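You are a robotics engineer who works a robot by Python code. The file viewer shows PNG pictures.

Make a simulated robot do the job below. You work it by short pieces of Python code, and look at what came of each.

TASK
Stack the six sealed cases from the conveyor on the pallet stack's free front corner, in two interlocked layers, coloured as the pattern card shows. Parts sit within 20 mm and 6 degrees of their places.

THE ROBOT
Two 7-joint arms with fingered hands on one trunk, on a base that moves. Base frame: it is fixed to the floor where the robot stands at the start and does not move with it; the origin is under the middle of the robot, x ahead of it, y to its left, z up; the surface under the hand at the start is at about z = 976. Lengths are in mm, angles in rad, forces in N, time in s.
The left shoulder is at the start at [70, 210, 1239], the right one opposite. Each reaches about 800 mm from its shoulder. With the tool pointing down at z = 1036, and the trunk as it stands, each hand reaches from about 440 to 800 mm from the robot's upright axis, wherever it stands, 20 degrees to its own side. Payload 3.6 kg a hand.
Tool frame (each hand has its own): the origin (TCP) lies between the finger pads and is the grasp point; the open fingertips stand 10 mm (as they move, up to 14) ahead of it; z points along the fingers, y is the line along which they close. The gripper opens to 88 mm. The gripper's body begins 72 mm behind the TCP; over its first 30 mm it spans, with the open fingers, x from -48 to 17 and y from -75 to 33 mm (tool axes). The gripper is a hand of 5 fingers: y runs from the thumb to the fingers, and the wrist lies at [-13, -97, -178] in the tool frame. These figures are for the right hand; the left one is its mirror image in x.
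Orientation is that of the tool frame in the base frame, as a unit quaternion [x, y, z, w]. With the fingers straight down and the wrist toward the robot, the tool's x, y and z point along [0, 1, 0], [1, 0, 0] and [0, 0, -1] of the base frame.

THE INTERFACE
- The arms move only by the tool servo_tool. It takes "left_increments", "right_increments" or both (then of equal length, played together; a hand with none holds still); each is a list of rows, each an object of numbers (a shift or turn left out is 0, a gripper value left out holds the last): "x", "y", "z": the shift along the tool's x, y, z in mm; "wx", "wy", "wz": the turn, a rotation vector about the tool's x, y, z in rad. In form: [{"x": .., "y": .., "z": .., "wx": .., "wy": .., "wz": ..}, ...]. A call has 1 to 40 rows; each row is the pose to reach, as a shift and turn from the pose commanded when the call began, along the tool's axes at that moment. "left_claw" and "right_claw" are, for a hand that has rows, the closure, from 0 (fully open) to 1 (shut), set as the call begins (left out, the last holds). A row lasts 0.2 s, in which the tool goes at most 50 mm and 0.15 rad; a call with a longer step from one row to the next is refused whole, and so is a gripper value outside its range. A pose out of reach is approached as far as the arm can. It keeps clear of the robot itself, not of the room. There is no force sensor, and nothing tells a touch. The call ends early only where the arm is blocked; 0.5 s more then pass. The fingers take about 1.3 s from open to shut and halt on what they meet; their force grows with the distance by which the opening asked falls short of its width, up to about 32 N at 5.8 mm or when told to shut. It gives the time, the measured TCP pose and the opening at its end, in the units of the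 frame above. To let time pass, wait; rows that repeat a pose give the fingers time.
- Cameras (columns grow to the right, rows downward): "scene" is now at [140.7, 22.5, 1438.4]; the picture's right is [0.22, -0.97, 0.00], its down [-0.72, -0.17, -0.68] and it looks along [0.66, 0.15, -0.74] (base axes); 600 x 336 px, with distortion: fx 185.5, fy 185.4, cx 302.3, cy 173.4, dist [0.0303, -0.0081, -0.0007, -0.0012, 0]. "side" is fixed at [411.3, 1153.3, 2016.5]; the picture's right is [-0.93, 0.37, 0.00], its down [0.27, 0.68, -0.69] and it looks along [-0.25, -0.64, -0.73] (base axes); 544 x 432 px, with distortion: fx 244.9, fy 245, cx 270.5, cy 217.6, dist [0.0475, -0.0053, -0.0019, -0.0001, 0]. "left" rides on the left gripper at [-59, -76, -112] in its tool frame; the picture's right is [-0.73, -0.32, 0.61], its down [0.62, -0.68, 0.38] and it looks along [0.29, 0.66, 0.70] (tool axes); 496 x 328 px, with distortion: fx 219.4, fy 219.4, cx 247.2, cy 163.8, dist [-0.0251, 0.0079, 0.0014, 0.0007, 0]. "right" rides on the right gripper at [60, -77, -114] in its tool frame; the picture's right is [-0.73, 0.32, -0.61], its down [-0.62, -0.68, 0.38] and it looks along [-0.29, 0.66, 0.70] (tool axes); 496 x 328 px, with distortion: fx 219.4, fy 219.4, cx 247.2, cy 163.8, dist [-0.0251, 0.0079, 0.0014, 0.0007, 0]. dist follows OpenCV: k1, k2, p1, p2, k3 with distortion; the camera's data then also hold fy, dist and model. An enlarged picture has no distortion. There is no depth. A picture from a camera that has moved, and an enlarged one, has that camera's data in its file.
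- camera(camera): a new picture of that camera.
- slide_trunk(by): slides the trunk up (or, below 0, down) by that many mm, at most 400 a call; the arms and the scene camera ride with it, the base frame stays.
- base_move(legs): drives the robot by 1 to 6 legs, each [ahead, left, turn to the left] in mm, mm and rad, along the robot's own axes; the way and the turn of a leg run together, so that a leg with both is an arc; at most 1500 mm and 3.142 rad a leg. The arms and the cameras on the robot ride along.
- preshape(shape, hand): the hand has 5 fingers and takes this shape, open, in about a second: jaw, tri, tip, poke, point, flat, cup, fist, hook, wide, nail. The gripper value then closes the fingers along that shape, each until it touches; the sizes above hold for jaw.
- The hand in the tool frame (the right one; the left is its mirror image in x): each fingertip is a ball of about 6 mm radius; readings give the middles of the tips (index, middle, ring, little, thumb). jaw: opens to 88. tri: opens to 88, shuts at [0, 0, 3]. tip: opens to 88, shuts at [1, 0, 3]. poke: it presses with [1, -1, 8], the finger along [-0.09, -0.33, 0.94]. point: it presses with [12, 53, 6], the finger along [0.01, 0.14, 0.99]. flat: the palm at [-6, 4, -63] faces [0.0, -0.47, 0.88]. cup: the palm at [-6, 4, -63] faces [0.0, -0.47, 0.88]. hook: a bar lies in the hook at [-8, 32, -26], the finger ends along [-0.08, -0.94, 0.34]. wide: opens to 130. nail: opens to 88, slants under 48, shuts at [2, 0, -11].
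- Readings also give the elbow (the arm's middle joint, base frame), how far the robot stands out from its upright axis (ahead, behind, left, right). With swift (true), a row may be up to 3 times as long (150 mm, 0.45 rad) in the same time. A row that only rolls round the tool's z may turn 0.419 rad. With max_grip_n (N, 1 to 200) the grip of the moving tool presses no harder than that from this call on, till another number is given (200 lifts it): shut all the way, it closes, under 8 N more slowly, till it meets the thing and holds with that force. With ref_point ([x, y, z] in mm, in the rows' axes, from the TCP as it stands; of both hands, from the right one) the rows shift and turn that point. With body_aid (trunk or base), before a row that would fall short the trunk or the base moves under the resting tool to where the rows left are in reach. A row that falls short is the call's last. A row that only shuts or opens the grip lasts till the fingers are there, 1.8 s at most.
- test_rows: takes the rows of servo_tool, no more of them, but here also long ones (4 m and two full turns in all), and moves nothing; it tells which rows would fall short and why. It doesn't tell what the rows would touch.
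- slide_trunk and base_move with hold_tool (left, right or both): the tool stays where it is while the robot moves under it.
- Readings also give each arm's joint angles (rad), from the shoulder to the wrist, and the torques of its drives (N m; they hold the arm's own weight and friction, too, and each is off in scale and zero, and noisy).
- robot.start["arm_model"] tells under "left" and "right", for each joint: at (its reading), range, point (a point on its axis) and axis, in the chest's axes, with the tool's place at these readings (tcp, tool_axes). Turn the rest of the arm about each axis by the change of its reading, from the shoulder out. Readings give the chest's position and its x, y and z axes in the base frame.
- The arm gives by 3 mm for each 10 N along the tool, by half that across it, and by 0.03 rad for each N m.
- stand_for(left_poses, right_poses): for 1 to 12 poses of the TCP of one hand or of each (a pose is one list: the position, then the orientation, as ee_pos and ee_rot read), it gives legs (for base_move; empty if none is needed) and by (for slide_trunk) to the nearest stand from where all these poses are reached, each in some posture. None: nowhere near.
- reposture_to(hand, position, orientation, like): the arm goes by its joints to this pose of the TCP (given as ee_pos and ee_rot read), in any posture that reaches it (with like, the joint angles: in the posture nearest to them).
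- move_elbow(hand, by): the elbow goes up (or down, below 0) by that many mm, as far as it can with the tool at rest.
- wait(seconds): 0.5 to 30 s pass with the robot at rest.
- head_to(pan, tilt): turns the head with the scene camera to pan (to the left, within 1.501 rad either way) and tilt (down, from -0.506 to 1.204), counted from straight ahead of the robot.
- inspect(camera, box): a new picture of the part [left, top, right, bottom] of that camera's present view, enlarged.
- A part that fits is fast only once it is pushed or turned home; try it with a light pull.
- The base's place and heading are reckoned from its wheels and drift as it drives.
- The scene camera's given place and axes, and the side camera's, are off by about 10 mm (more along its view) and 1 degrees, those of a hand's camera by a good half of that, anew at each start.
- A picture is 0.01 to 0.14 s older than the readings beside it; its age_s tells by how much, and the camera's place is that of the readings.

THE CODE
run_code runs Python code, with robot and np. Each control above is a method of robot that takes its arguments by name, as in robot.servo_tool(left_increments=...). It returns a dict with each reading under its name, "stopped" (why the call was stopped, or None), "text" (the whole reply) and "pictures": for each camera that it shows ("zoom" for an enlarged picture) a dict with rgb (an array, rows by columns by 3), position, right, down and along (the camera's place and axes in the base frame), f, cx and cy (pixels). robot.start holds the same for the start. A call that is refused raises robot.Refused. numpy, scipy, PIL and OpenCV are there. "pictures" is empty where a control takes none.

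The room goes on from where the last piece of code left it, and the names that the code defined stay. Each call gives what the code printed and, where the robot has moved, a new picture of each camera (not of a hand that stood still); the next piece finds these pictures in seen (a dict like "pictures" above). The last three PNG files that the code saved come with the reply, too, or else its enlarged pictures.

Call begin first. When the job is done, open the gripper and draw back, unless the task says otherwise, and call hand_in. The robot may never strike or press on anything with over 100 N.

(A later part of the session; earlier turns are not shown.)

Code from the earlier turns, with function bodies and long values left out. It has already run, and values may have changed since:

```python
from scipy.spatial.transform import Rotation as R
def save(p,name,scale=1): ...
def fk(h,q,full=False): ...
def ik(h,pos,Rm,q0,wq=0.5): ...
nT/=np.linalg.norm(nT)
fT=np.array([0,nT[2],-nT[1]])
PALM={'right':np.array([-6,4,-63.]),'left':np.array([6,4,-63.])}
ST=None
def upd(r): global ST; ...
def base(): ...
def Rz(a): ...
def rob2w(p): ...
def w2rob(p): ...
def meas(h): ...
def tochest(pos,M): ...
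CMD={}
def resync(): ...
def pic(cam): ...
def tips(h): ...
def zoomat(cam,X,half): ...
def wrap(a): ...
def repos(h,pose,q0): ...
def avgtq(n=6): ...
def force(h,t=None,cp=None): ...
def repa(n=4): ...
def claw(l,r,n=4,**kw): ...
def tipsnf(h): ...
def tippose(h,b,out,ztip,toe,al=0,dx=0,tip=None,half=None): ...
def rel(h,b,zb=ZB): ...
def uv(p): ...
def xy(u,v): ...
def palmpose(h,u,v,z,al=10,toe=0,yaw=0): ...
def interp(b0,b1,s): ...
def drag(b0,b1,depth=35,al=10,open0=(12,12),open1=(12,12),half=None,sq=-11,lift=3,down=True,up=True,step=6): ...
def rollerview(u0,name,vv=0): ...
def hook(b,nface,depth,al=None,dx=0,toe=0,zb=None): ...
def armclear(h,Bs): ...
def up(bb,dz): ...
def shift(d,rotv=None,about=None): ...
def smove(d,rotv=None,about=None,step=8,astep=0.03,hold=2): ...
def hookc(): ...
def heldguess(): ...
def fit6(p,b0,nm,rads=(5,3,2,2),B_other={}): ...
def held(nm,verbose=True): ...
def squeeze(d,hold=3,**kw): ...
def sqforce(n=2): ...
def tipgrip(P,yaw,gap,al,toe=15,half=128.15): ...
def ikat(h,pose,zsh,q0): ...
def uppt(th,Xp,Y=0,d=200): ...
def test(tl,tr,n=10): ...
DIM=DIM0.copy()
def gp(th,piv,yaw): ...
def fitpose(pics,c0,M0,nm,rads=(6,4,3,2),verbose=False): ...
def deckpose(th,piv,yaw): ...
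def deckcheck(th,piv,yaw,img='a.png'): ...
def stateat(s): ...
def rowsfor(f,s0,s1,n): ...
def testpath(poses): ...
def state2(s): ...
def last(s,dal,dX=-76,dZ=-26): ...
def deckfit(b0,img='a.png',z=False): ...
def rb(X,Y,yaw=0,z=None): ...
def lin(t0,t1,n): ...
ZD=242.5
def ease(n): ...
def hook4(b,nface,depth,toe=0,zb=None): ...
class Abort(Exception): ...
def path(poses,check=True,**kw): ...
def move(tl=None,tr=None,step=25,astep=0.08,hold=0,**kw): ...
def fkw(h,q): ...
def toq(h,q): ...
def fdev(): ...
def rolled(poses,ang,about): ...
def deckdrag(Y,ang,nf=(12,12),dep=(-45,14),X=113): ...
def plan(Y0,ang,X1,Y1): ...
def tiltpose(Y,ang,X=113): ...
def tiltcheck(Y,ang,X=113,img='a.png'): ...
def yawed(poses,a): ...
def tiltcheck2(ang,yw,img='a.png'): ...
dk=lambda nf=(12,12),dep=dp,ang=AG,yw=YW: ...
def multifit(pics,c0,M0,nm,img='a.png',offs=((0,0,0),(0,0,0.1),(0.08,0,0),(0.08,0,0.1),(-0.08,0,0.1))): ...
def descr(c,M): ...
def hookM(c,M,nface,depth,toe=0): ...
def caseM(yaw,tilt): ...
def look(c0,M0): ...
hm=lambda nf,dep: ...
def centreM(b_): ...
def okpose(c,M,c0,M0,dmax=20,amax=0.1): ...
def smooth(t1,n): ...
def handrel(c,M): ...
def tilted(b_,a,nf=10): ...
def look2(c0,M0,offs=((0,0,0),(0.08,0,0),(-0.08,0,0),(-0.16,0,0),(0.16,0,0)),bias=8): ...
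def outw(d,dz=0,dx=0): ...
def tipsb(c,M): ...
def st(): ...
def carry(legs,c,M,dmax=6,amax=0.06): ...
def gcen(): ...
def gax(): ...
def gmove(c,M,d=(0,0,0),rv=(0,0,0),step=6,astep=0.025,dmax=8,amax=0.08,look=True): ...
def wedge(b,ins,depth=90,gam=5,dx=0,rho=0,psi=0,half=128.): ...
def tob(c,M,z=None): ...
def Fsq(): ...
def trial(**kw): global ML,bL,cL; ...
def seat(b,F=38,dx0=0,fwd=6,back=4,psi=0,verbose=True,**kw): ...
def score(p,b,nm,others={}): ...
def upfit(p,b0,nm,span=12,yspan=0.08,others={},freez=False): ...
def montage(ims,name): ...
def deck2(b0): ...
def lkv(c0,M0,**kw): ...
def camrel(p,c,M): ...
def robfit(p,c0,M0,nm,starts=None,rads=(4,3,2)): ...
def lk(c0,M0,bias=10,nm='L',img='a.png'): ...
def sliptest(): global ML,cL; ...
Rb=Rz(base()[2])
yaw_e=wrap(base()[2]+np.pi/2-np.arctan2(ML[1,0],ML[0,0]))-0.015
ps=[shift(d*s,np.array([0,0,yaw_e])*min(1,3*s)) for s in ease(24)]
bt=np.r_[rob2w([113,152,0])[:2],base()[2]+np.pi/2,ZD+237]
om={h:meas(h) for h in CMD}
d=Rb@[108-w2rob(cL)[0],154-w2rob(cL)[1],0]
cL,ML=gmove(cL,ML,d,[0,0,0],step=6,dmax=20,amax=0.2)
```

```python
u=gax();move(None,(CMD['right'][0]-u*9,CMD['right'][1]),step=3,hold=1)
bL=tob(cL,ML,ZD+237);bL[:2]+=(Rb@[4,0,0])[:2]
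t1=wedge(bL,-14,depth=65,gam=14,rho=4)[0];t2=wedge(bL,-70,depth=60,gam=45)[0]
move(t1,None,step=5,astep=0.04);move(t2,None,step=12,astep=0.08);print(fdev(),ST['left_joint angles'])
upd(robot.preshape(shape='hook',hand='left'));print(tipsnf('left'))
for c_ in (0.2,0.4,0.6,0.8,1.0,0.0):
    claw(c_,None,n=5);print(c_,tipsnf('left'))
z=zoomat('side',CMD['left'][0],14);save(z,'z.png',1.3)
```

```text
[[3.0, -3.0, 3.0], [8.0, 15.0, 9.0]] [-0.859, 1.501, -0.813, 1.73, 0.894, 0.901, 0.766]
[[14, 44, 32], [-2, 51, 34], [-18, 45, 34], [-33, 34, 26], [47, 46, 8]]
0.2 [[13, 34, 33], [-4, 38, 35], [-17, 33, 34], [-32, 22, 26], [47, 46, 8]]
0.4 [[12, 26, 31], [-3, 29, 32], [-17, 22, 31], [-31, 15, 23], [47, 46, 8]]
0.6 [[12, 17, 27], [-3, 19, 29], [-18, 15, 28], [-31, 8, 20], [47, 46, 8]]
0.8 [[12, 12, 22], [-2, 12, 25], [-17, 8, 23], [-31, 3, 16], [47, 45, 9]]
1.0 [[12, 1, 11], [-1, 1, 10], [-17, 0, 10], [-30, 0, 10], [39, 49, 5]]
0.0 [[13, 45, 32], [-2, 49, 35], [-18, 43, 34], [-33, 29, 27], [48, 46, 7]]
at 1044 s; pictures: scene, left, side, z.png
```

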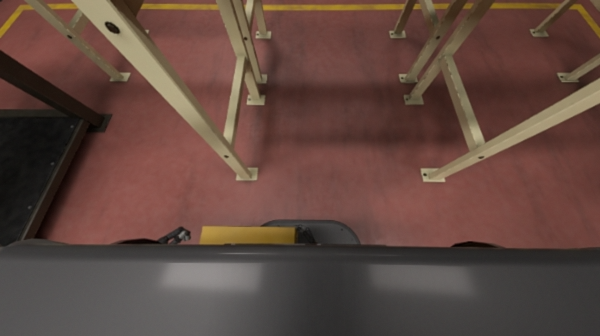

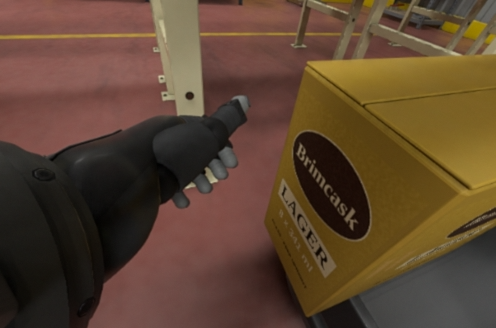

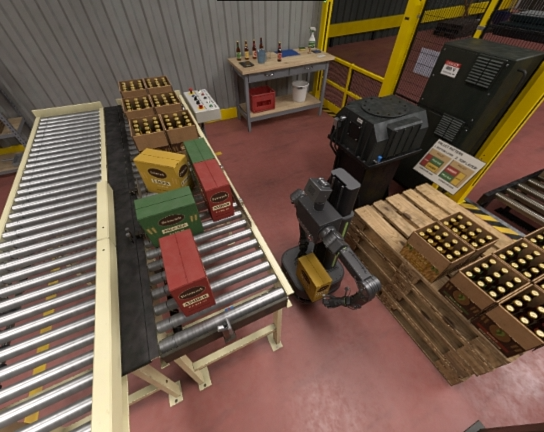

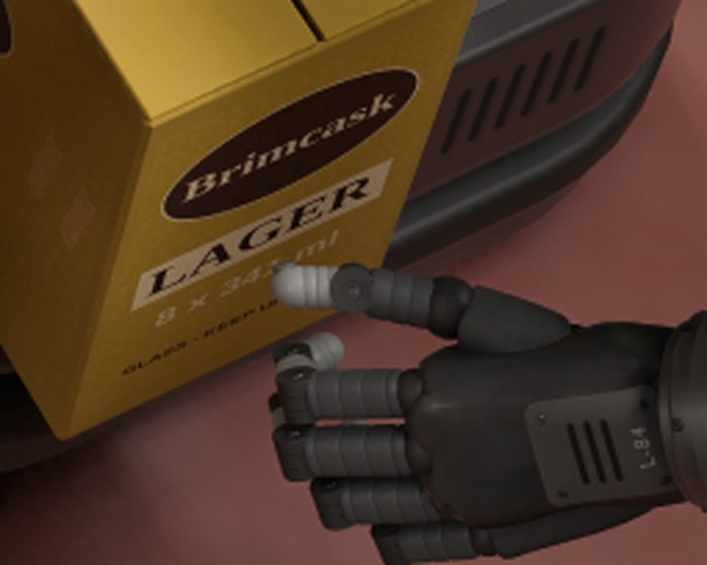

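```python
def hookH(h,b,nface,clear,al=18,toe=4,dx=0):
    s=1 if h=='left' else -1
    return tippose(h,b,0,b[3]-DIM[2]-6-clear,toe,al,dx,tip=PALM[h]+fT*37.5+nT*nface+np.array([10.*s,0,0]))
def relb(h,c,M,pose=None):
    T=tips(h) if pose is None else np.array(ST[h+'_fingertips'])@pose[1].T+pose[0]
    return (((T-c)@M)+[0,0,118.5]).round(0).astype(int).tolist()
cb,Mb=centreM(bL)
print(relb('left',cb,Mb,hookH('left',bL,13,0)))
pre=hookH('left',bL,70,8);cur=[CMD['left'],CMD['right']]
ps=[[p[0],None] for p in lin(cur,[pre,None],14)]+[[hookH('left',bL,nf,8),None] for nf in (50,30,20,13,5,0)]
print(testpath(ps))
for q0 in ([-0.8,0.5,-0.5,1.7,0,-0.2,2.0],[0,0.9,-1.3,1.7,-1,0.5,0],[-0.8,1.2,-0.8,1.7,0.9,0.3,0.8]):
    q=np.array(q0,float);print()
    for X,Y,zb,zsh in ((113,152,ZD,857),(113,20,ZD+15,857),(200,0,ZD+15,780),(300,0,ZD+15,720),(400,0,ZD+15,680),(470,0,ZD+15,660)):
        b_=np.r_[rob2w([X,Y,0])[:2],base()[2]+np.pi/2,zb+237]
        q,e,mg,el,wr=ikat('left',hookH('left',b_,13,0),zsh,q);qr,er,mr,_,_=ikat('right',wedge(b_,10,60)[1],zsh,ST['right_joint angles']);print(X,q.round(2),e,mg,el,'|',qr.round(2),er,mr)
```

```text
[[109, -24, -4], [105, -10, -13], [107, 6, -12], [115, 25, -4], [134, -57, 3]]
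left hand would fall short: row 19, 20 (row 19: the arm would meet the robot's body; short by 5.0 mm and 0.0 rad; no clear posture reaches the last pose from here; it does with the base -100.0 mm ahead and 0.0 to the left; it does with the tool turned by [0.14, 0.227, -0.454] rad about the base axes; with body_aid the robot looks for a place from which the rows are in reach)

113 [-0.68  0.79 -0.48  1.5   1.87 -0.28  0.64] 0.0 0.47 [-54. 418. 667.] | [-0.29  0.6  -1.33  1.65  0.73  0.7   0.79] 0.0 0.71
113 [-0.67  0.6  -0.59  1.7   0.53 -0.3   1.84] 0.0 0.49 [-76. 368. 636.] | [-0.34  0.95 -1.27  1.74  0.63  0.89  1.02] 0.0 0.53
200 [-0.58  0.62 -0.51  2.01  0.48 -0.67  2.01] 0.0 0.5 [-52. 375. 550.] | [-0.17  1.18 -1.24  2.07  0.83  0.72  1.02] 0.0 0.45
300 [-0.25  0.7  -0.57  2.08  0.63 -0.91  2.15] 0.0 0.43 [ 32. 394. 477.] | [ 0.03  1.24 -1.1   2.19  0.97  0.47  1.16] 0.0 0.33
400 [ 0.24  0.79 -0.82  1.95  0.85 -0.94  2.27] 0.0 0.48 [143. 411. 461.] | [ 0.38  1.18 -1.12  2.09  0.92  0.29  1.46] 0.0 0.42
470 [ 0.58  0.78 -1.04  1.75  1.05 -0.89  2.26] 0.0 0.53 [210. 406. 472.] | [ 0.76  1.11 -1.35  1.93  0.86  0.28  1.69] 0.0 0.59

113 [-0.03  1.05 -1.55  1.5  -1.84 -0.29 -1.45] 0.0 1.01 [ 63. 460. 680.] | [-0.29  0.6  -1.33  1.65  0.73  0.7   0.79] 0.0 0.71
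113 [ 0.18  0.85 -1.83  1.7  -0.84 -0.51 -2.37] 0.0 0.63 [100. 421. 637.] | [-0.34  0.95 -1.27  1.74  0.63  0.89  1.02] 0.0 0.53
200 [ 0.65  0.9  -2.09  2.01 -0.4  -0.62 -2.57] 0.0 0.43 [183. 433. 604.] | [-0.17  1.18 -1.24  2.07  0.83  0.72  1.02] 0.0 0.45
300 [ 1.13  0.87 -2.29  2.08 -0.05 -0.53 -2.6 ] 0.0 0.28 [254. 428. 613.] | [ 0.03  1.24 -1.1   2.19  0.97  0.47  1.16] 0.0 0.33
400 [ 1.52  0.69 -2.49  1.95  0.13 -0.31 -2.46] 0.0 0.07 [314. 390. 646.] | [ 0.38  1.18 -1.12  2.09  0.92  0.29  1.46] 0.0 0.42
470 [ 1.65  0.55 -2.57  1.75  0.29 -0.11 -2.44] 0.1 0.0 [338. 356. 658.] | [ 0.76  1.11 -1.35  1.93  0.86  0.28  1.69] 0.0 0.59

113 [-0.12  1.04 -1.41  1.5   1.19  0.24  1.75] 0.0 1.01 [ 50. 459. 680.] | [-0.29  0.6  -1.33  1.65  0.73  0.7   0.79] 0.0 0.71
113 [ 0.05  0.87 -1.66  1.7   2.34  0.45  0.64] 0.0 0.52 [ 77. 423. 637.] | [-0.34  0.95 -1.27  1.74  0.63  0.89  1.02] 0.0 0.53
200 [ 0.61  0.91 -2.04  2.01  2.77  0.61  0.52] 0.1 0.1 [175. 435. 602.] | [-0.17  1.18 -1.24  2.07  0.83  0.72  1.02] 0.0 0.45
300 [ 1.32  0.71 -2.56  2.08  2.86  0.57  0.94] 0.1 0.0 [296. 397. 638.] | [ 0.03  1.24 -1.1   2.19  0.97  0.47  1.16] 0.0 0.33
400 [ 1.54  0.66 -2.57  1.92  2.86  0.28  1.11] 11.4 0.0 [319. 383. 648.] | [ 0.38  1.18 -1.12  2.09  0.92  0.29  1.46] 0.0 0.42
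470 [ 1.63  0.56 -2.57  1.73  2.86  0.07  1.24] 9.0 0.0 [336. 359. 653.] | [ 0.76  1.11 -1.35  1.93  0.86  0.28  1.69] 0.0 0.59
at 1044 s; pictures: scene, side
```

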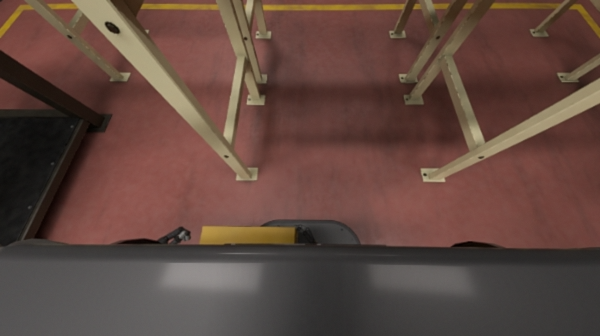

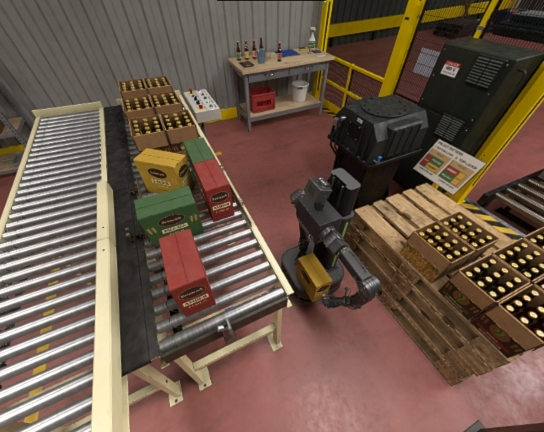

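```python
u=Rz(bL[2])@[1,0,0]
move(None,(CMD['right'][0]+u*16,CMD['right'][1]),step=2,hold=2);print(fdev())
move(None,(CMD['right'][0]-u*6,CMD['right'][1]),step=2,hold=1)
cL,ML=lk(cL+u*10,ML)
bL=tob(cL,ML,ZD+237);bL[:2]+=(Rb@[4,0,0])[:2];cb,Mb=centreM(bL)
pre=hookH('left',bL,75,8)
q0=np.array(ST['left_joint angles']);q,e,mg=ik('left',*tochest(*pre),np.array([-0.68,0.79,-0.48,1.5,1.87,-0.28,0.64]),2);print(q.round(2),e,mg)
for s in np.linspace(0,1,8):
    T=np.array(relb('left',cb,Mb,fkw('left',q0+(q-q0)*s)));print(T[:,0].min(),T[:,1].mean(),T[:,2].min())
```

```text
[[3.0, -2.0, 2.0], [12.0, 17.0, 8.0]]
(87, 94) F 4.3 [[3.0, -3.0, 3.0], [11.0, 6.0, 8.0]] c [112.2 163.8 362.7] tilt [0.  0.7] [[[194, -25, 166], [177, -36, 220]], [[-121, -74, 157], [-130, 68, 157]]]
[-0.66  0.59 -0.04  1.25  1.7  -0.75  0.45] 0.01394611562199124 0.49335473665502627
175 -14.6 155
197 -37.0 108
223 -48.8 67
244 -48.8 33
254 -39.4 4
240 -26.2 -16
211 -16.2 -28
167 -13.4 -25
at 1048 s; pictures: scene, right, side, a.png
```

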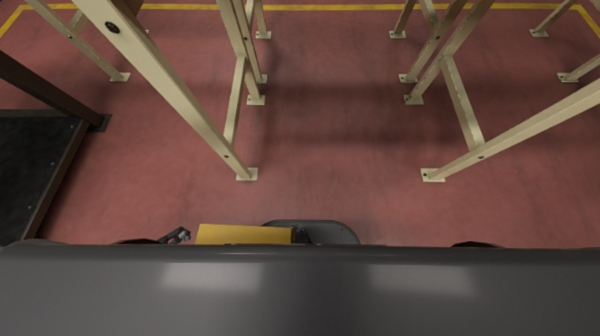

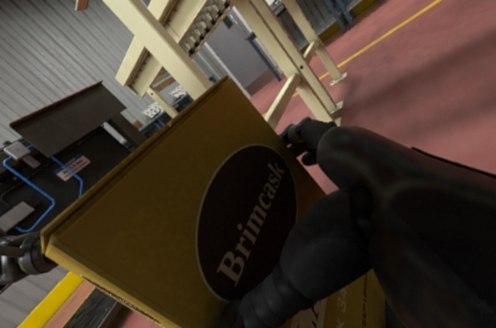

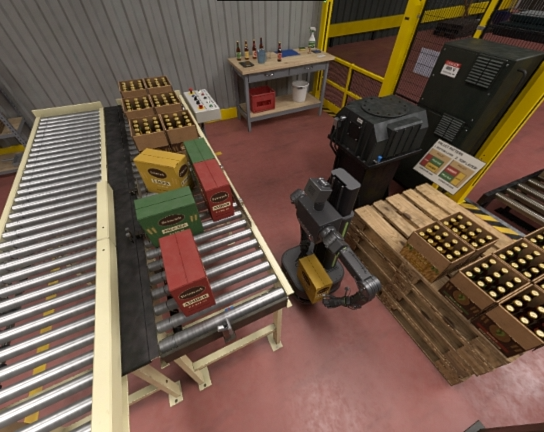

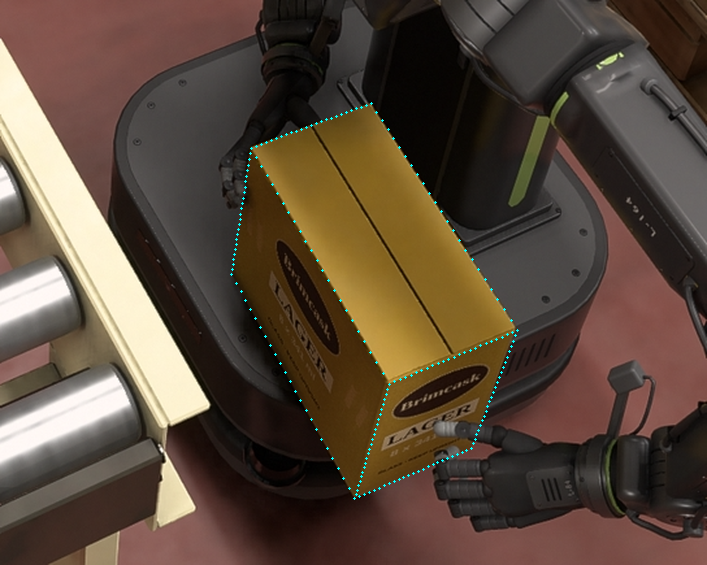

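```python
repos('left',pre,q);print(ST['left_joint angles'])
move(None,(CMD['right'][0]-u*6,CMD['right'][1]),step=3,hold=1)
move(None,(CMD['right'][0]+[0,0,20],CMD['right'][1]),step=5,hold=1)
for nf in (40,25,18):
    move(hookH('left',bL,nf,7),None,step=8,hold=1);print(nf,fdev(),relb('left',cb,Mb))
z=zoomat('side',tips('left').mean(0),14);save(z,'z.png',1.3)
```

```text
left [-0.66  0.59 -0.03  1.25  1.69 -0.75  0.46] 0.0 0.49
[-0.668, 0.593, -0.035, 1.262, 1.698, -0.742, 0.457]
40 [[2.0, -1.0, 5.0], [4.0, 1.0, 3.0]] [[136, -24, -15], [133, -10, -24], [134, 6, -23], [142, 25, -15], [161, -57, -7]]
25 [[1.0, -1.0, 5.0], [5.0, 1.0, 2.0]] [[121, -24, -14], [117, -10, -23], [119, 6, -22], [127, 25, -14], [146, -57, -6]]
18 [[-2.0, 1.0, 4.0], [4.0, 0.0, 2.0]] [[113, -25, -13], [110, -11, -22], [111, 5, -21], [119, 24, -13], [139, -58, -5]]
at 1057 s; pictures: scene, right, left, side, z.png
```

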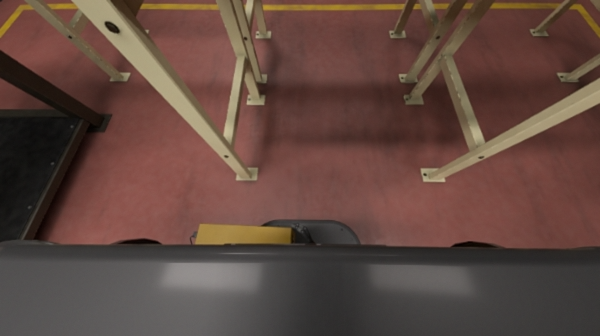

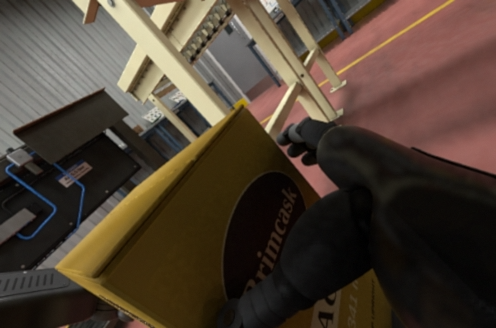

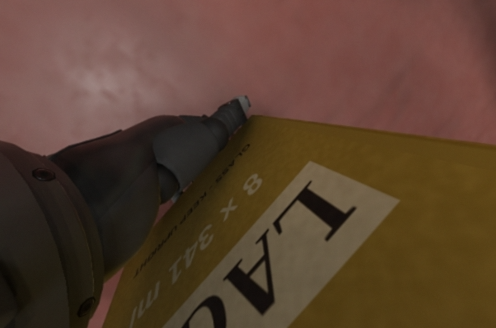

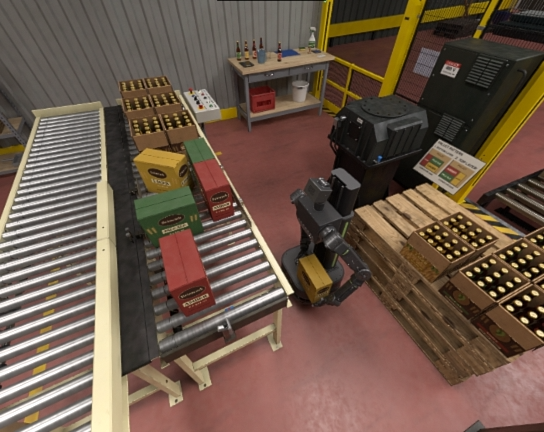

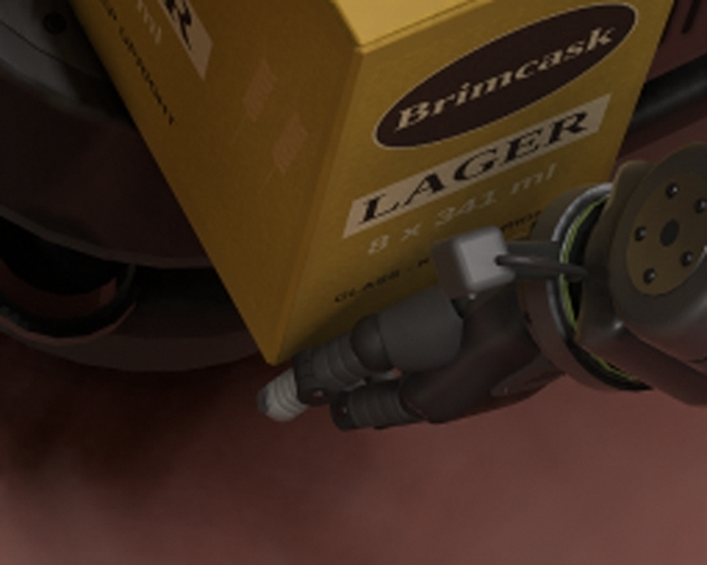

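```python
for nf in (14,11,8,5,2):
    move(hookH('left',bL,nf,5),None,step=3,hold=1);print(nf,fdev(),relb('left',cb,Mb))
    if fdev()[0][1]<-6: break
NF=nf
for i in range(4):
    move(None,(CMD['right'][0]+u*3,CMD['right'][1]),step=3,hold=1);print(fdev())
    if fdev()[1][1]>8: break
for cl in (0,-4,-8):
    move(hookH('left',bL,NF,cl),None,step=2,hold=1);print(cl,fdev(),relb('left',cb,Mb),tipsnf('left'))
cL,ML=lk(cL,ML)
```

```text
14 [[1.0, -1.0, 5.0], [5.0, 1.0, 2.0]] [[110, -24, -11], [107, -10, -20], [108, 6, -19], [116, 25, -11], [135, -56, -3]]
11 [[-3.0, -7.0, 2.0], [5.0, 0.0, 2.0]] [[109, -25, -10], [106, -11, -19], [107, 5, -18], [115, 24, -10], [135, -57, -2]]
[[-2.0, -7.0, 6.0], [3.0, 2.0, 5.0]]
[[-2.0, -8.0, 6.0], [6.0, 10.0, 6.0]]
0 [[0.0, -8.0, 8.0], [6.0, 10.0, 6.0]] [[110, -23, -7], [106, -10, -16], [108, 7, -15], [115, 26, -7], [136, -55, -1]] [[13, 45, 32], [-2, 49, 35], [-18, 43, 34], [-33, 29, 27], [45, 47, 6]]
-4 [[-1.0, -4.0, 10.0], [6.0, 10.0, 6.0]] [[108, -24, -5], [104, -10, -13], [106, 6, -12], [114, 25, -4], [136, -55, 1]] [[13, 45, 32], [-2, 49, 35], [-18, 43, 34], [-33, 29, 27], [44, 46, 4]]
-8 [[-0.0, -5.0, 16.0], [7.0, 9.0, 7.0]] [[108, -23, -4], [104, -9, -12], [106, 7, -10], [114, 26, -2], [136, -53, 1]] [[13, 45, 32], [-2, 49, 35], [-18, 43, 34], [-33, 29, 27], [43, 46, 4]]
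(74, 81) F 9.0 [[-0.0, -5.0, 16.0], [7.0, 9.0, 7.0]] c [110.8 162.8 361.7] tilt [-0.2  0.8] [[[107, -14, -11], [139, -58, 2]], [[-122, -77, 178], [-131, 65, 179]]]
at 1065 s; pictures: scene, left, side, a.png
```

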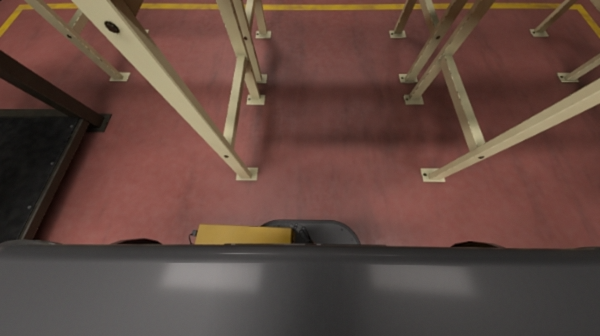

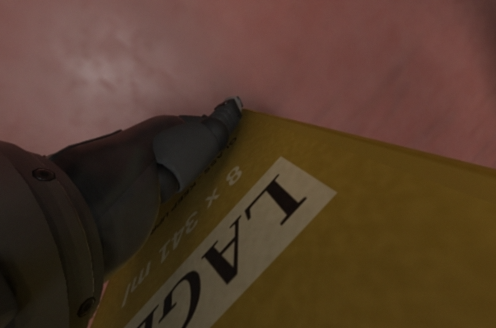

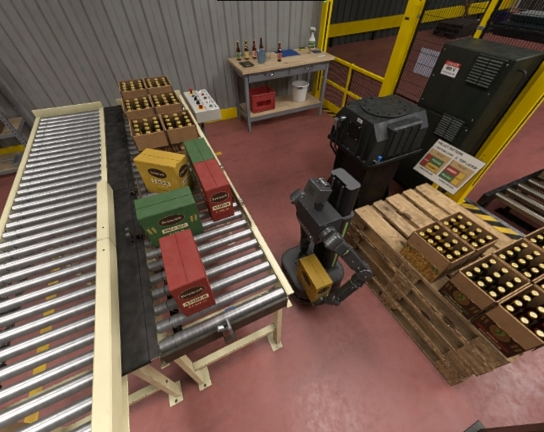

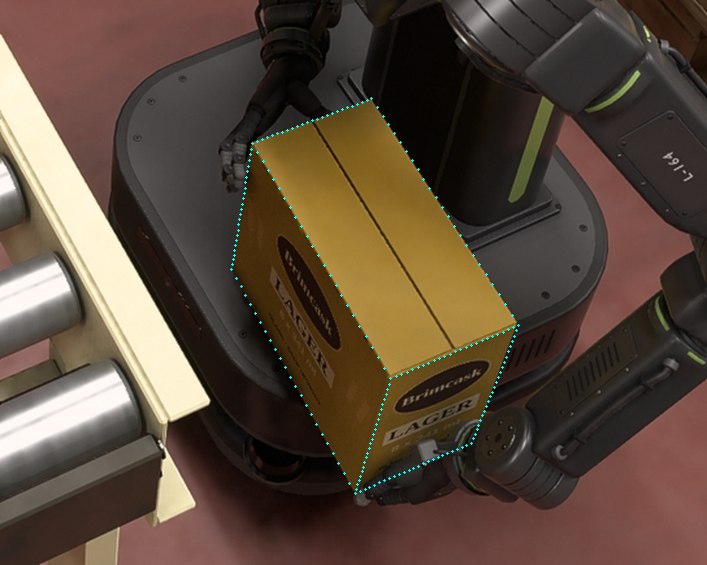

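```python
def bump(dl=(0,0,0),dr=(0,0,0),step=2,hold=2):
    Rb=Rz(base()[2]);return move((CMD['left'][0]+Rb@np.array(dl,float),CMD['left'][1]),(CMD['right'][0]+Rb@np.array(dr,float),CMD['right'][1]),step=step,hold=hold)
bump((0,-6,0),(-2,4,0));print(fdev())
bump((0,0,5),(0,0,3));print(fdev())
smove([0,0,15],step=3);cL,ML=lk(cL+[0,0,12],ML);print(tipsnf('left'))
```

```text
[[-5.0, -13.0, 10.0], [8.0, 14.0, 6.0]]
[[-1.0, -14.0, 16.0], [9.0, 12.0, 8.0]]
(81, 88) F 13.5 [[-3.0, -17.0, 15.0], [6.0, 17.0, 13.0]] c [109.1 162.3 375.3] tilt [ 1.1 -1. ] [[[103, -17, -7], [139, -56, 3]], [[-115, -80, 187], [-130, 64, 182]]]
[[13, 44, 32], [-2, 49, 35], [-18, 43, 34], [-32, 29, 26], [40, 47, 1]]
at 1070 s; pictures: scene, right, left, side, a.png
```

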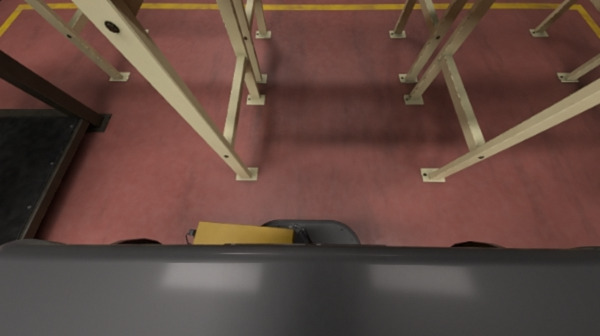

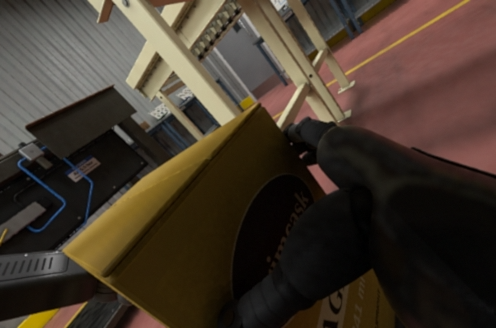

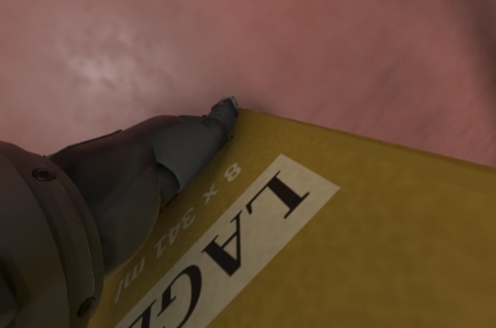

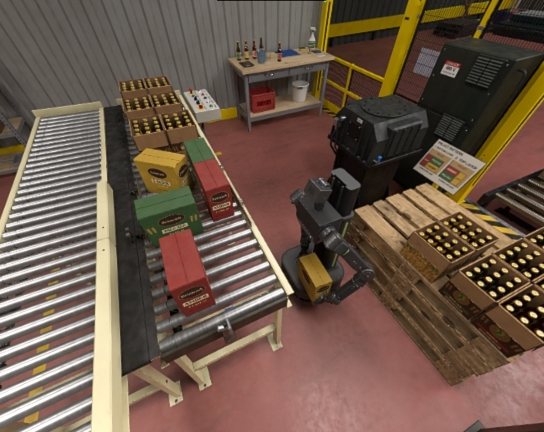

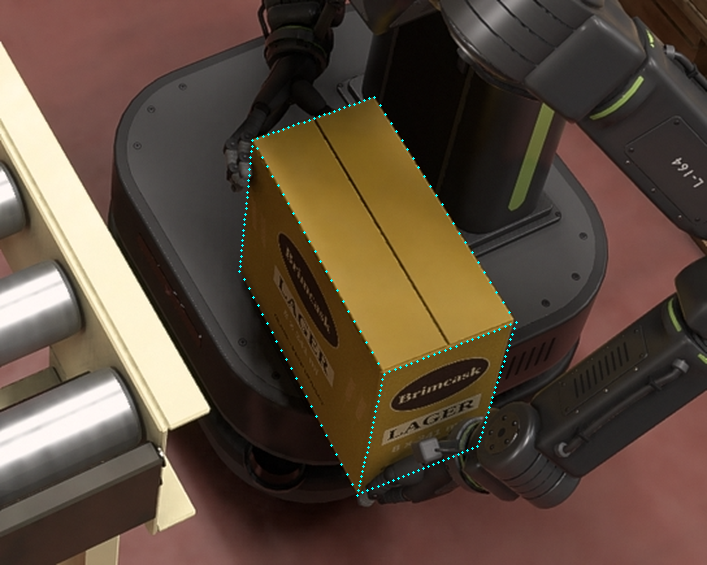

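```python
def yawof(M): return np.degrees(wrap(np.arctan2(M[1,0],M[0,0])-base()[2]-np.pi/2)).round(1)
print(yawof(ML))
ab=tips('left')[[0,3]].mean(0)+u*15
Rm=Rz(np.radians(8));p,M=CMD['left']
move((ab+Rm@(p-ab)-u*3,Rm@M),None,step=1,astep=0.02,hold=2)
cL,ML=lk(cL,ML);print(yawof(ML),tipsnf('left'),relb('left',cL,ML),relb('right',cL,ML))
bump((0,-2,0),(0,1,0))
cL,ML=lk(cL,ML);print(yawof(ML),tipsnf('left'),relb('left',cL,ML),relb('right',cL,ML))
```

```text
-5.2
(78, 86) F 12.6 [[-3.0, -14.0, 16.0], [6.0, 16.0, 13.0]] c [108.9 162.9 374.2] tilt [-0.3 -0.8] [[[100, -20, -7], [137, -56, 3]], [[-116, -80, 186], [-130, 63, 183]]]
-4.4 [[13, 44, 32], [-2, 49, 35], [-18, 43, 34], [-35, 30, 27], [40, 47, 5]] [[106, -33, 2], [100, -20, -7], [99, -3, -5], [104, 17, 2], [137, -56, 3]] [[-116, -78, 200], [-116, -80, 186], [-122, -81, 173], [-139, -77, 160], [-130, 63, 183]]
(77, 87) F 13.6 [[-5.0, -16.0, 15.0], [13.0, 16.0, 12.0]] c [108.3 162.7 374.8] tilt [-0.4 -0.3] [[[100, -21, -6], [138, -56, 4]], [[-116, -78, 185], [-129, 65, 183]]]
-4.5 [[13, 44, 32], [-2, 49, 35], [-18, 43, 34], [-32, 29, 26], [40, 47, 4]] [[106, -34, 3], [100, -21, -6], [99, -4, -4], [106, 15, 4], [138, -56, 4]] [[-116, -75, 199], [-116, -78, 185], [-121, -79, 171], [-138, -75, 158], [-129, 65, 183]]
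at 1074 s; pictures: scene, left, side, a.png
```

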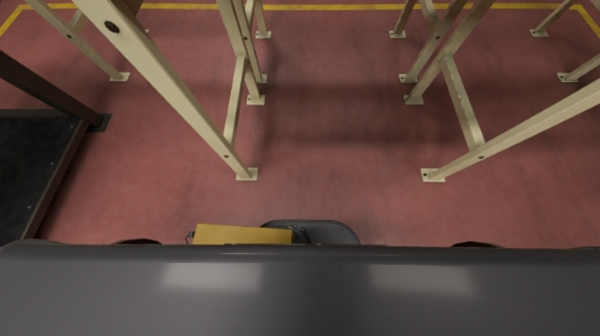

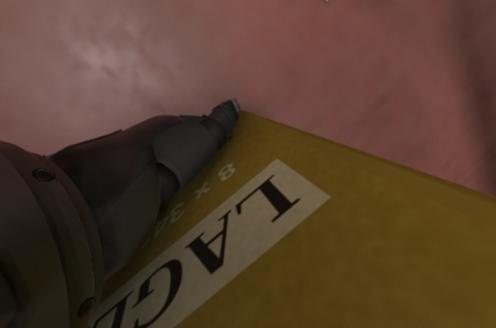

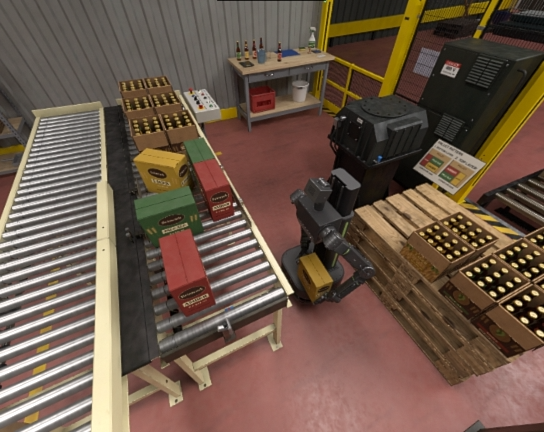

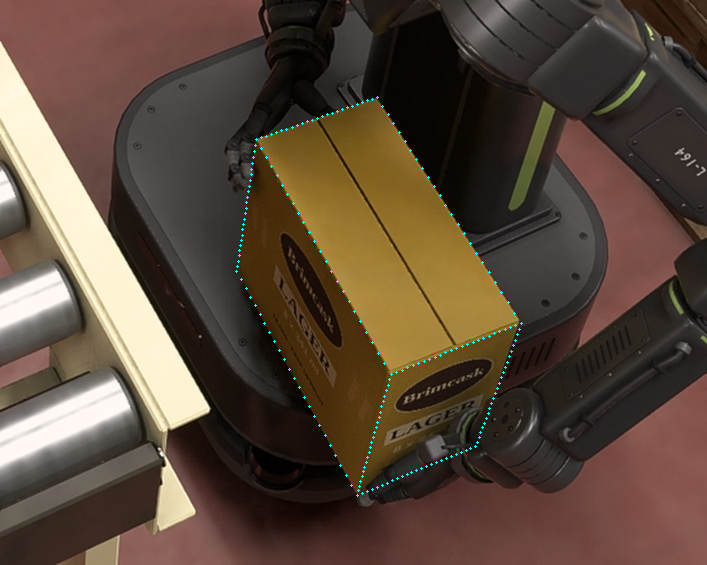

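```python
bump((0,0,0),(17,0,0),step=2)
cL,ML=lk(cL+Rb@[8,0,0],Rz(0.06)@ML);print(yawof(ML))
bump((0,-1,1),(0,3,1),step=1)
cL,ML=lk(cL,ML);print(yawof(ML),tipsnf('left'),relb('left',cL,ML),relb('right',cL,ML))
cL,ML=carry([[-40,0,0]],cL,ML,dmax=10)
cL,ML=carry([[0,-60,0]],cL,ML,dmax=10)
cL,ML=carry([[0,0,-0.15]],cL,ML,dmax=10)
```

```text
STOPPED: stopped in row 11 (left hand): the arm was blocked; the commanded pose is now the measured one
Traceback (most recent call last):
  File "code123", line 1, in <module>
    bump((0,0,0),(17,0,0),step=2)
    ~~~~^^^^^^^^^^^^^^^^^^^^^^^^^
  File "code121", line 2, in bump
    Rb=Rz(base()[2]);return move((CMD['left'][0]+Rb@np.array(dl,float),CMD['left'][1]),(CMD['right'][0]+Rb@np.array(dr,float),CMD['right'][1]),step=step,hold=hold)
                            ~~~~^^^^^^^^^^^^^^^^^^^^^^^^^^^^^^^^^^^^^^^^^^^^^^^^^^^^^^^^^^^^^^^^^^^^^^^^^^^^^^^^^^^^^^^^^^^^^^^^^^^^^^^^^^^^^^^^^^^^^^^^^^^^^^^^^^^
  File "code67", line 27, in move
    return path(ps+[ps[-1]]*hold,**kw)
  File "code67", line 19, in path
    resync();raise Abort('ended early: '+str(out['stopped'])+' | '+' '.join(l for l in out['text'].split('\n') if 'short' in l))
             ^^^^^^^^^^^^^^^^^^^^^^^^^^^^^^^^^^^^^^^^^^^^^^^^^^^^^^^^^^^^^^^^^^^^^^^^^^^^^^^^^^^^^^^^^^^^^^^^^^^^^^^^^^^^^^^^^^^
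Abort: ended early: stopped in row 11 (left hand): the arm was blocked; the commanded pose is now the measured one |
at 1077 s; pictures: scene, right, left, side
```

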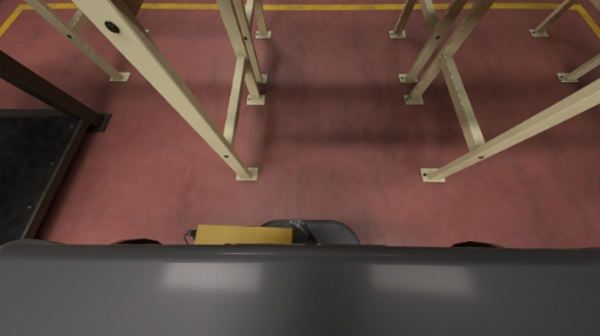

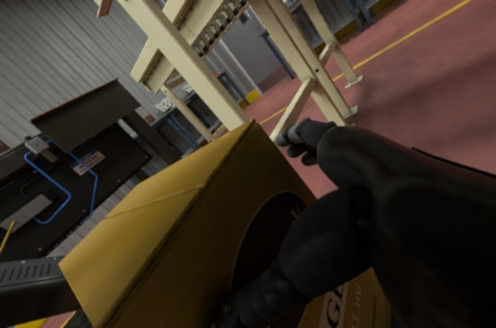

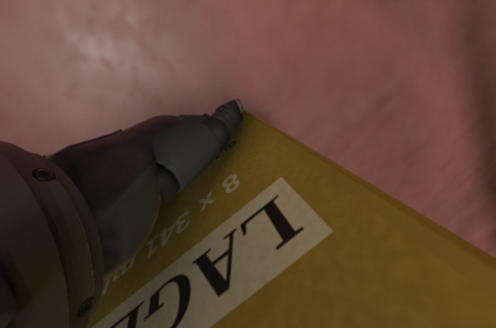

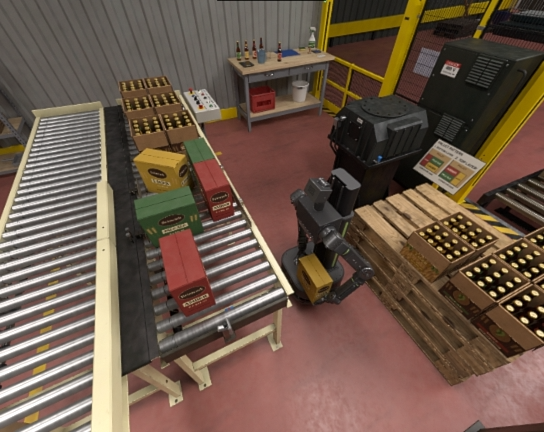

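```python
print(ST['text'])
cL,ML=lk(cL+[0,0,-8],ML);print(yawof(ML),tipsnf('left'),relb('left',cL,ML),relb('right',cL,ML))
for h in ('left','right'): print(np.array([w2rob(p) for p in tips(h)]).round(0).tolist())
z=zoomat('side',tips('left').mean(0)+[0,0,80],20);save(z,'z.png',1.3)
```

```text
t: 1077.1
left_ee_pos: [-192.5, 490.4, 273.2]
left_ee_rot: [-0.013, 0.813, -0.559, 0.163]
left_grip_width: 39.5
left_shape: hook
left_fingertips: [[-8.1, 29.1, -13.0], [8.4, 30.9, -8.8], [23.8, 25.9, -12.6], [38.8, 21.7, -24.2], [-35.7, 42.0, -35.3]]
left_joint angles: [-0.794, 0.56, -0.066, 1.538, 1.553, -0.627, 0.834]
left_joint torques: [-5.71, 1.92, -0.52, 9.57, 1.59, -2.49, -0.98]
left_elbow: [-439.1, 594.3, 653.8]
right_ee_pos: [-196.2, 289.4, 441.6]
right_ee_rot: [0.467, 0.577, 0.464, -0.484]
right_grip_width: 129.4
right_shape: wide
right_fingertips: [[5.3, 69.8, -12.4], [-9.3, 71.8, -11.2], [-23.5, 71.2, -15.1], [-37.3, 64.8, -30.5], [1.9, -69.2, -12.2]]
right_joint angles: [-0.513, 0.567, -1.004, 1.754, 0.25, 0.553, 1.068]
right_joint torques: [-1.36, -3.61, -1.3, 7.65, 0.19, 1.36, 0.2]
right_elbow: [-331.9, -128.6, 611.7]
left joints allow a turn about the tool's z of: [1.396, -1.745]
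right joints allow a turn about the tool's z of: [4.189, -4.712]
trunk travel left (down, up): [-393.0, 547.0]
robot x, y, heading: [-312.3, 231.8, 0.089]
stands out: [267.0, 267.0, 443.0, 429.0]
chest position: [-311.5, 231.8, 858.6]
chest axes: [[0.9962, 0.0868, -0.0006], [-0.0868, 0.9962, -0.0023], [0.0004, 0.0024, 1.0]]
head pan, tilt: [-0.002, 1.199]
stopped in row 11 (left hand): the arm was blocked; the commanded pose is now the measured one
(81, 86) F 0.0 [[-0.0, -0.0, -0.0], [-0.0, -0.0, -0.0]] c [111.6 162.1 365.2] tilt [-1.6 -0.9] [[[102, -18, -3], [138, -56, 5]], [[-118, -90, 193], [-132, 50, 196]]]
-3.0 [[14, 46, 32], [-2, 49, 35], [-18, 43, 34], [-33, 34, 26], [42, 47, 7]] [[108, -33, 3], [102, -18, -3], [101, -2, -1], [108, 16, 3], [138, -56, 5]] [[-118, -87, 207], [-118, -90, 193], [-123, -91, 179], [-141, -87, 167], [-132, 50, 196]]
[[153.0, 270.0, 253.0], [138.0, 265.0, 246.0], [122.0, 265.0, 248.0], [104.0, 273.0, 251.0], [178.0, 299.0, 255.0]]
[[190.0, 38.0, 454.0], [193.0, 38.0, 440.0], [194.0, 33.0, 426.0], [190.0, 16.0, 413.0], [52.0, 32.0, 439.0]]
at 1077 s; pictures: a.png, z.png
```

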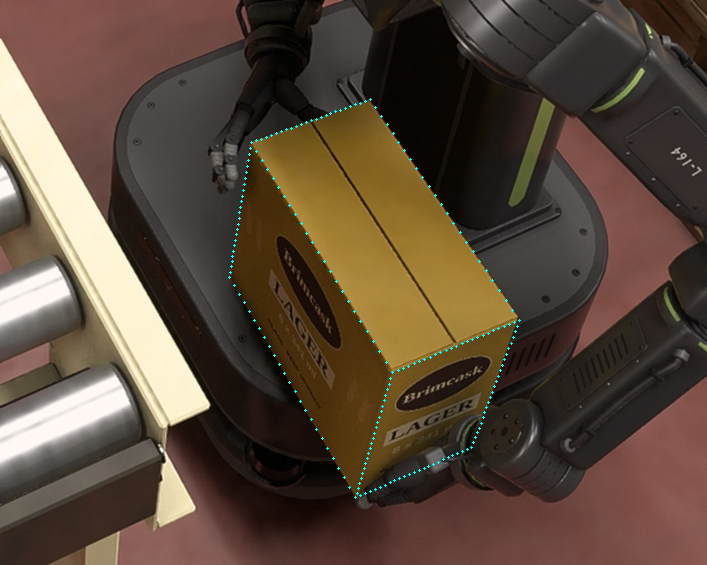

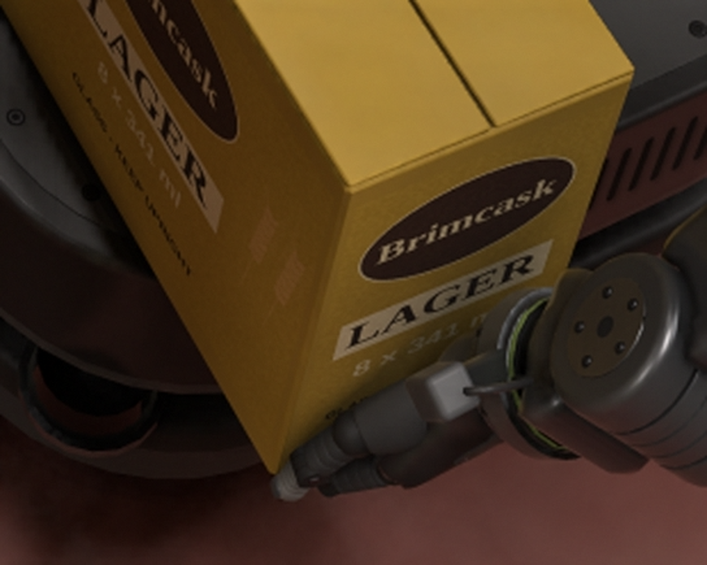

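```python
bump((0,0,-10),(0,0,0),step=2);bump((0,8,-6),(0,-14,0),step=3)
print(fdev());resync();upd(robot.wait(seconds=0.5))
cL,ML=lk(cL+[0,0,-3],Rz(base()[2]+np.pi/2-0.05));print(yawof(ML),tipsnf('left'),relb('left',cL,ML),relb('right',cL,ML))
T0=avgtq(6)
def rotdev(): return [(Rz(-base()[2])@R.from_matrix(meas(h)[1]@CMD[h][1].T).as_rotvec()).round(3).tolist() for h in ('left','right')]
def ft(n=2):
    t=avgtq(n);return [force(h,t[h])[:3].round(0).tolist() for h in ('left','right')]
print(ft(),rotdev())
pos,M,P,A=fk('left',np.array(ST['left_joint angles']),True);C=np.array(ST['chest axes']);cp=np.array(ST['chest position'])
print('wrist rel case',((P[5]@C+cp-cL)@ML).round(0),'axis',((A[6]@C)@ML).round(2))
Mh=meas('left')[1];ax_=Mh.T@(A[6]@C);print('axis in tool',ax_.round(3),'f,n',ax_@fT,ax_@nT)
pl=pic('left');save(pl,'z.png',1.5)
```

```text
[[4.0, 13.0, -5.0], [-3.0, -11.0, -4.0]]
(75, 83) F -0.1 [[1.0, 0.0, -0.0], [-0.0, -0.0, -0.0]] c [114.4 166.4 360.1] tilt [0.  0.9] [[[105, -18, -8], [139, -57, 3]], [[-137, -87, 197], [-148, 56, 194]]]
-2.9 [[14, 44, 33], [-2, 49, 35], [-18, 43, 34], [-34, 30, 26], [43, 47, 8]] [[110, -31, 1], [105, -18, -8], [105, -1, -6], [112, 19, 2], [139, -57, 3]] [[-137, -84, 211], [-137, -87, 197], [-142, -88, 183], [-159, -83, 170], [-148, 56, 194]]
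[[1.0, -0.0, -1.0], [0.0, 0.0, -0.0]] [[0.015, -0.011, -0.0], [-0.003, 0.001, 0.001]]
wrist rel case [204.  52.  49.] axis [0.47 0.31 0.83]
axis in tool [-0.  -0.6 -0.8] f,n -0.9075649237908276 -0.4198645992344676
at 1086 s; pictures: scene, right, left, side, a.png, z.png
```

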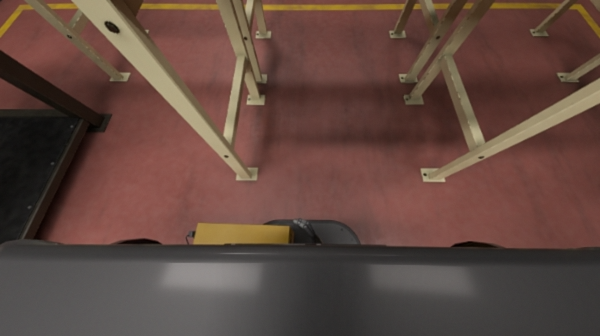

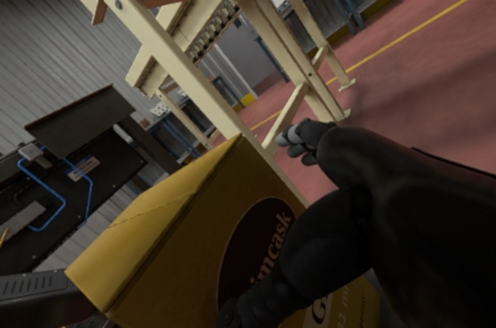

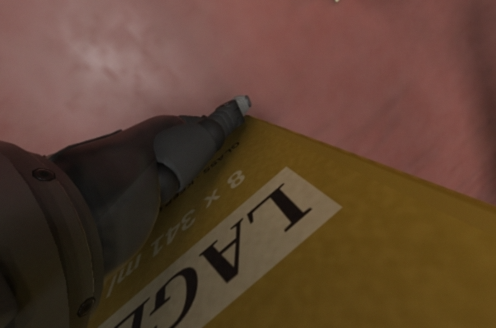

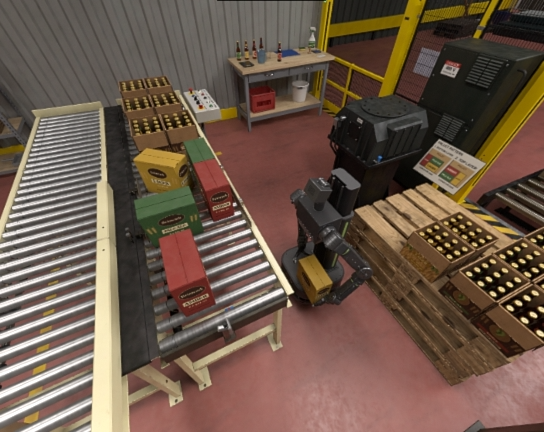

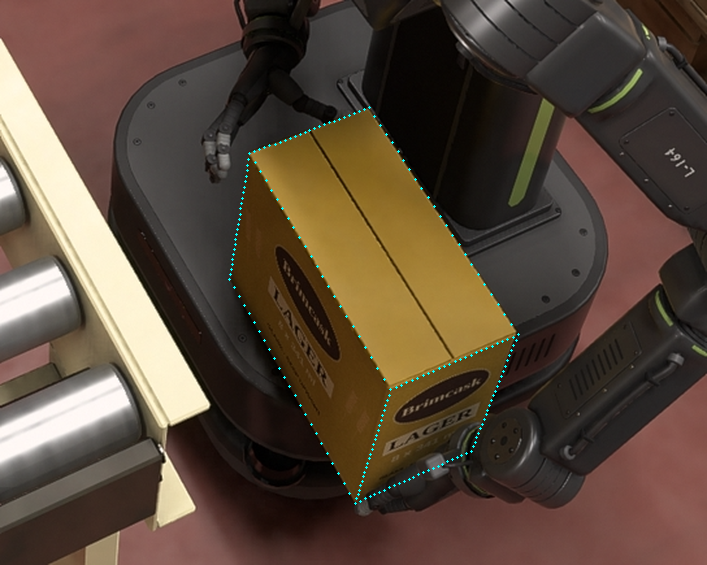

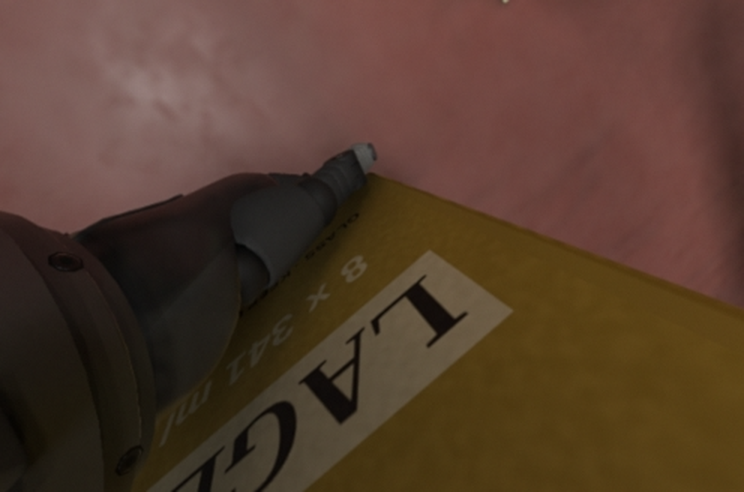

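```python
for i in range(2):
    bump((0,0,-5),(0,0,0),step=2);print(fdev(),ft(),relb('left',cL,ML)[0])
bump((0,6,0),(0,0,0),step=2);print(fdev(),ft())
resync();upd(robot.wait(seconds=0.5));T0=avgtq(6)
cL,ML=lk(cL,ML);print(yawof(ML),tipsnf('left'),relb('left',cL,ML),relb('right',cL,ML))
```

```text
[[-3.0, -6.0, -7.0], [0.0, 0.0, -1.0]] [[-0.0, -2.0, -4.0], [0.0, 1.0, -0.0]] [113, -31, -1]
[[-3.0, -9.0, -8.0], [0.0, 0.0, -1.0]] [[-0.0, -1.0, -4.0], [1.0, 1.0, -1.0]] [114, -31, -6]
[[1.0, -8.0, -9.0], [0.0, 0.0, -1.0]] [[-0.0, -2.0, -5.0], [-0.0, 0.0, -0.0]]
(79, 85) F 0.0 [[-0.0, -0.0, -0.0], [-0.0, -0.0, -0.0]] c [115.  167.  361.1] tilt [0.  0.8] [[[114, -17, -15], [150, -59, -1]], [[-138, -86, 196], [-149, 57, 194]]]
-2.9 [[12, 44, 33], [-2, 49, 35], [-18, 43, 34], [-32, 30, 26], [47, 45, 6]] [[119, -29, -6], [114, -17, -15], [113, 0, -14], [120, 18, -6], [150, -59, -1]] [[-138, -83, 211], [-138, -86, 196], [-143, -87, 182], [-159, -83, 169], [-149, 57, 194]]
at 1096 s; pictures: scene, left, side, a.png
```

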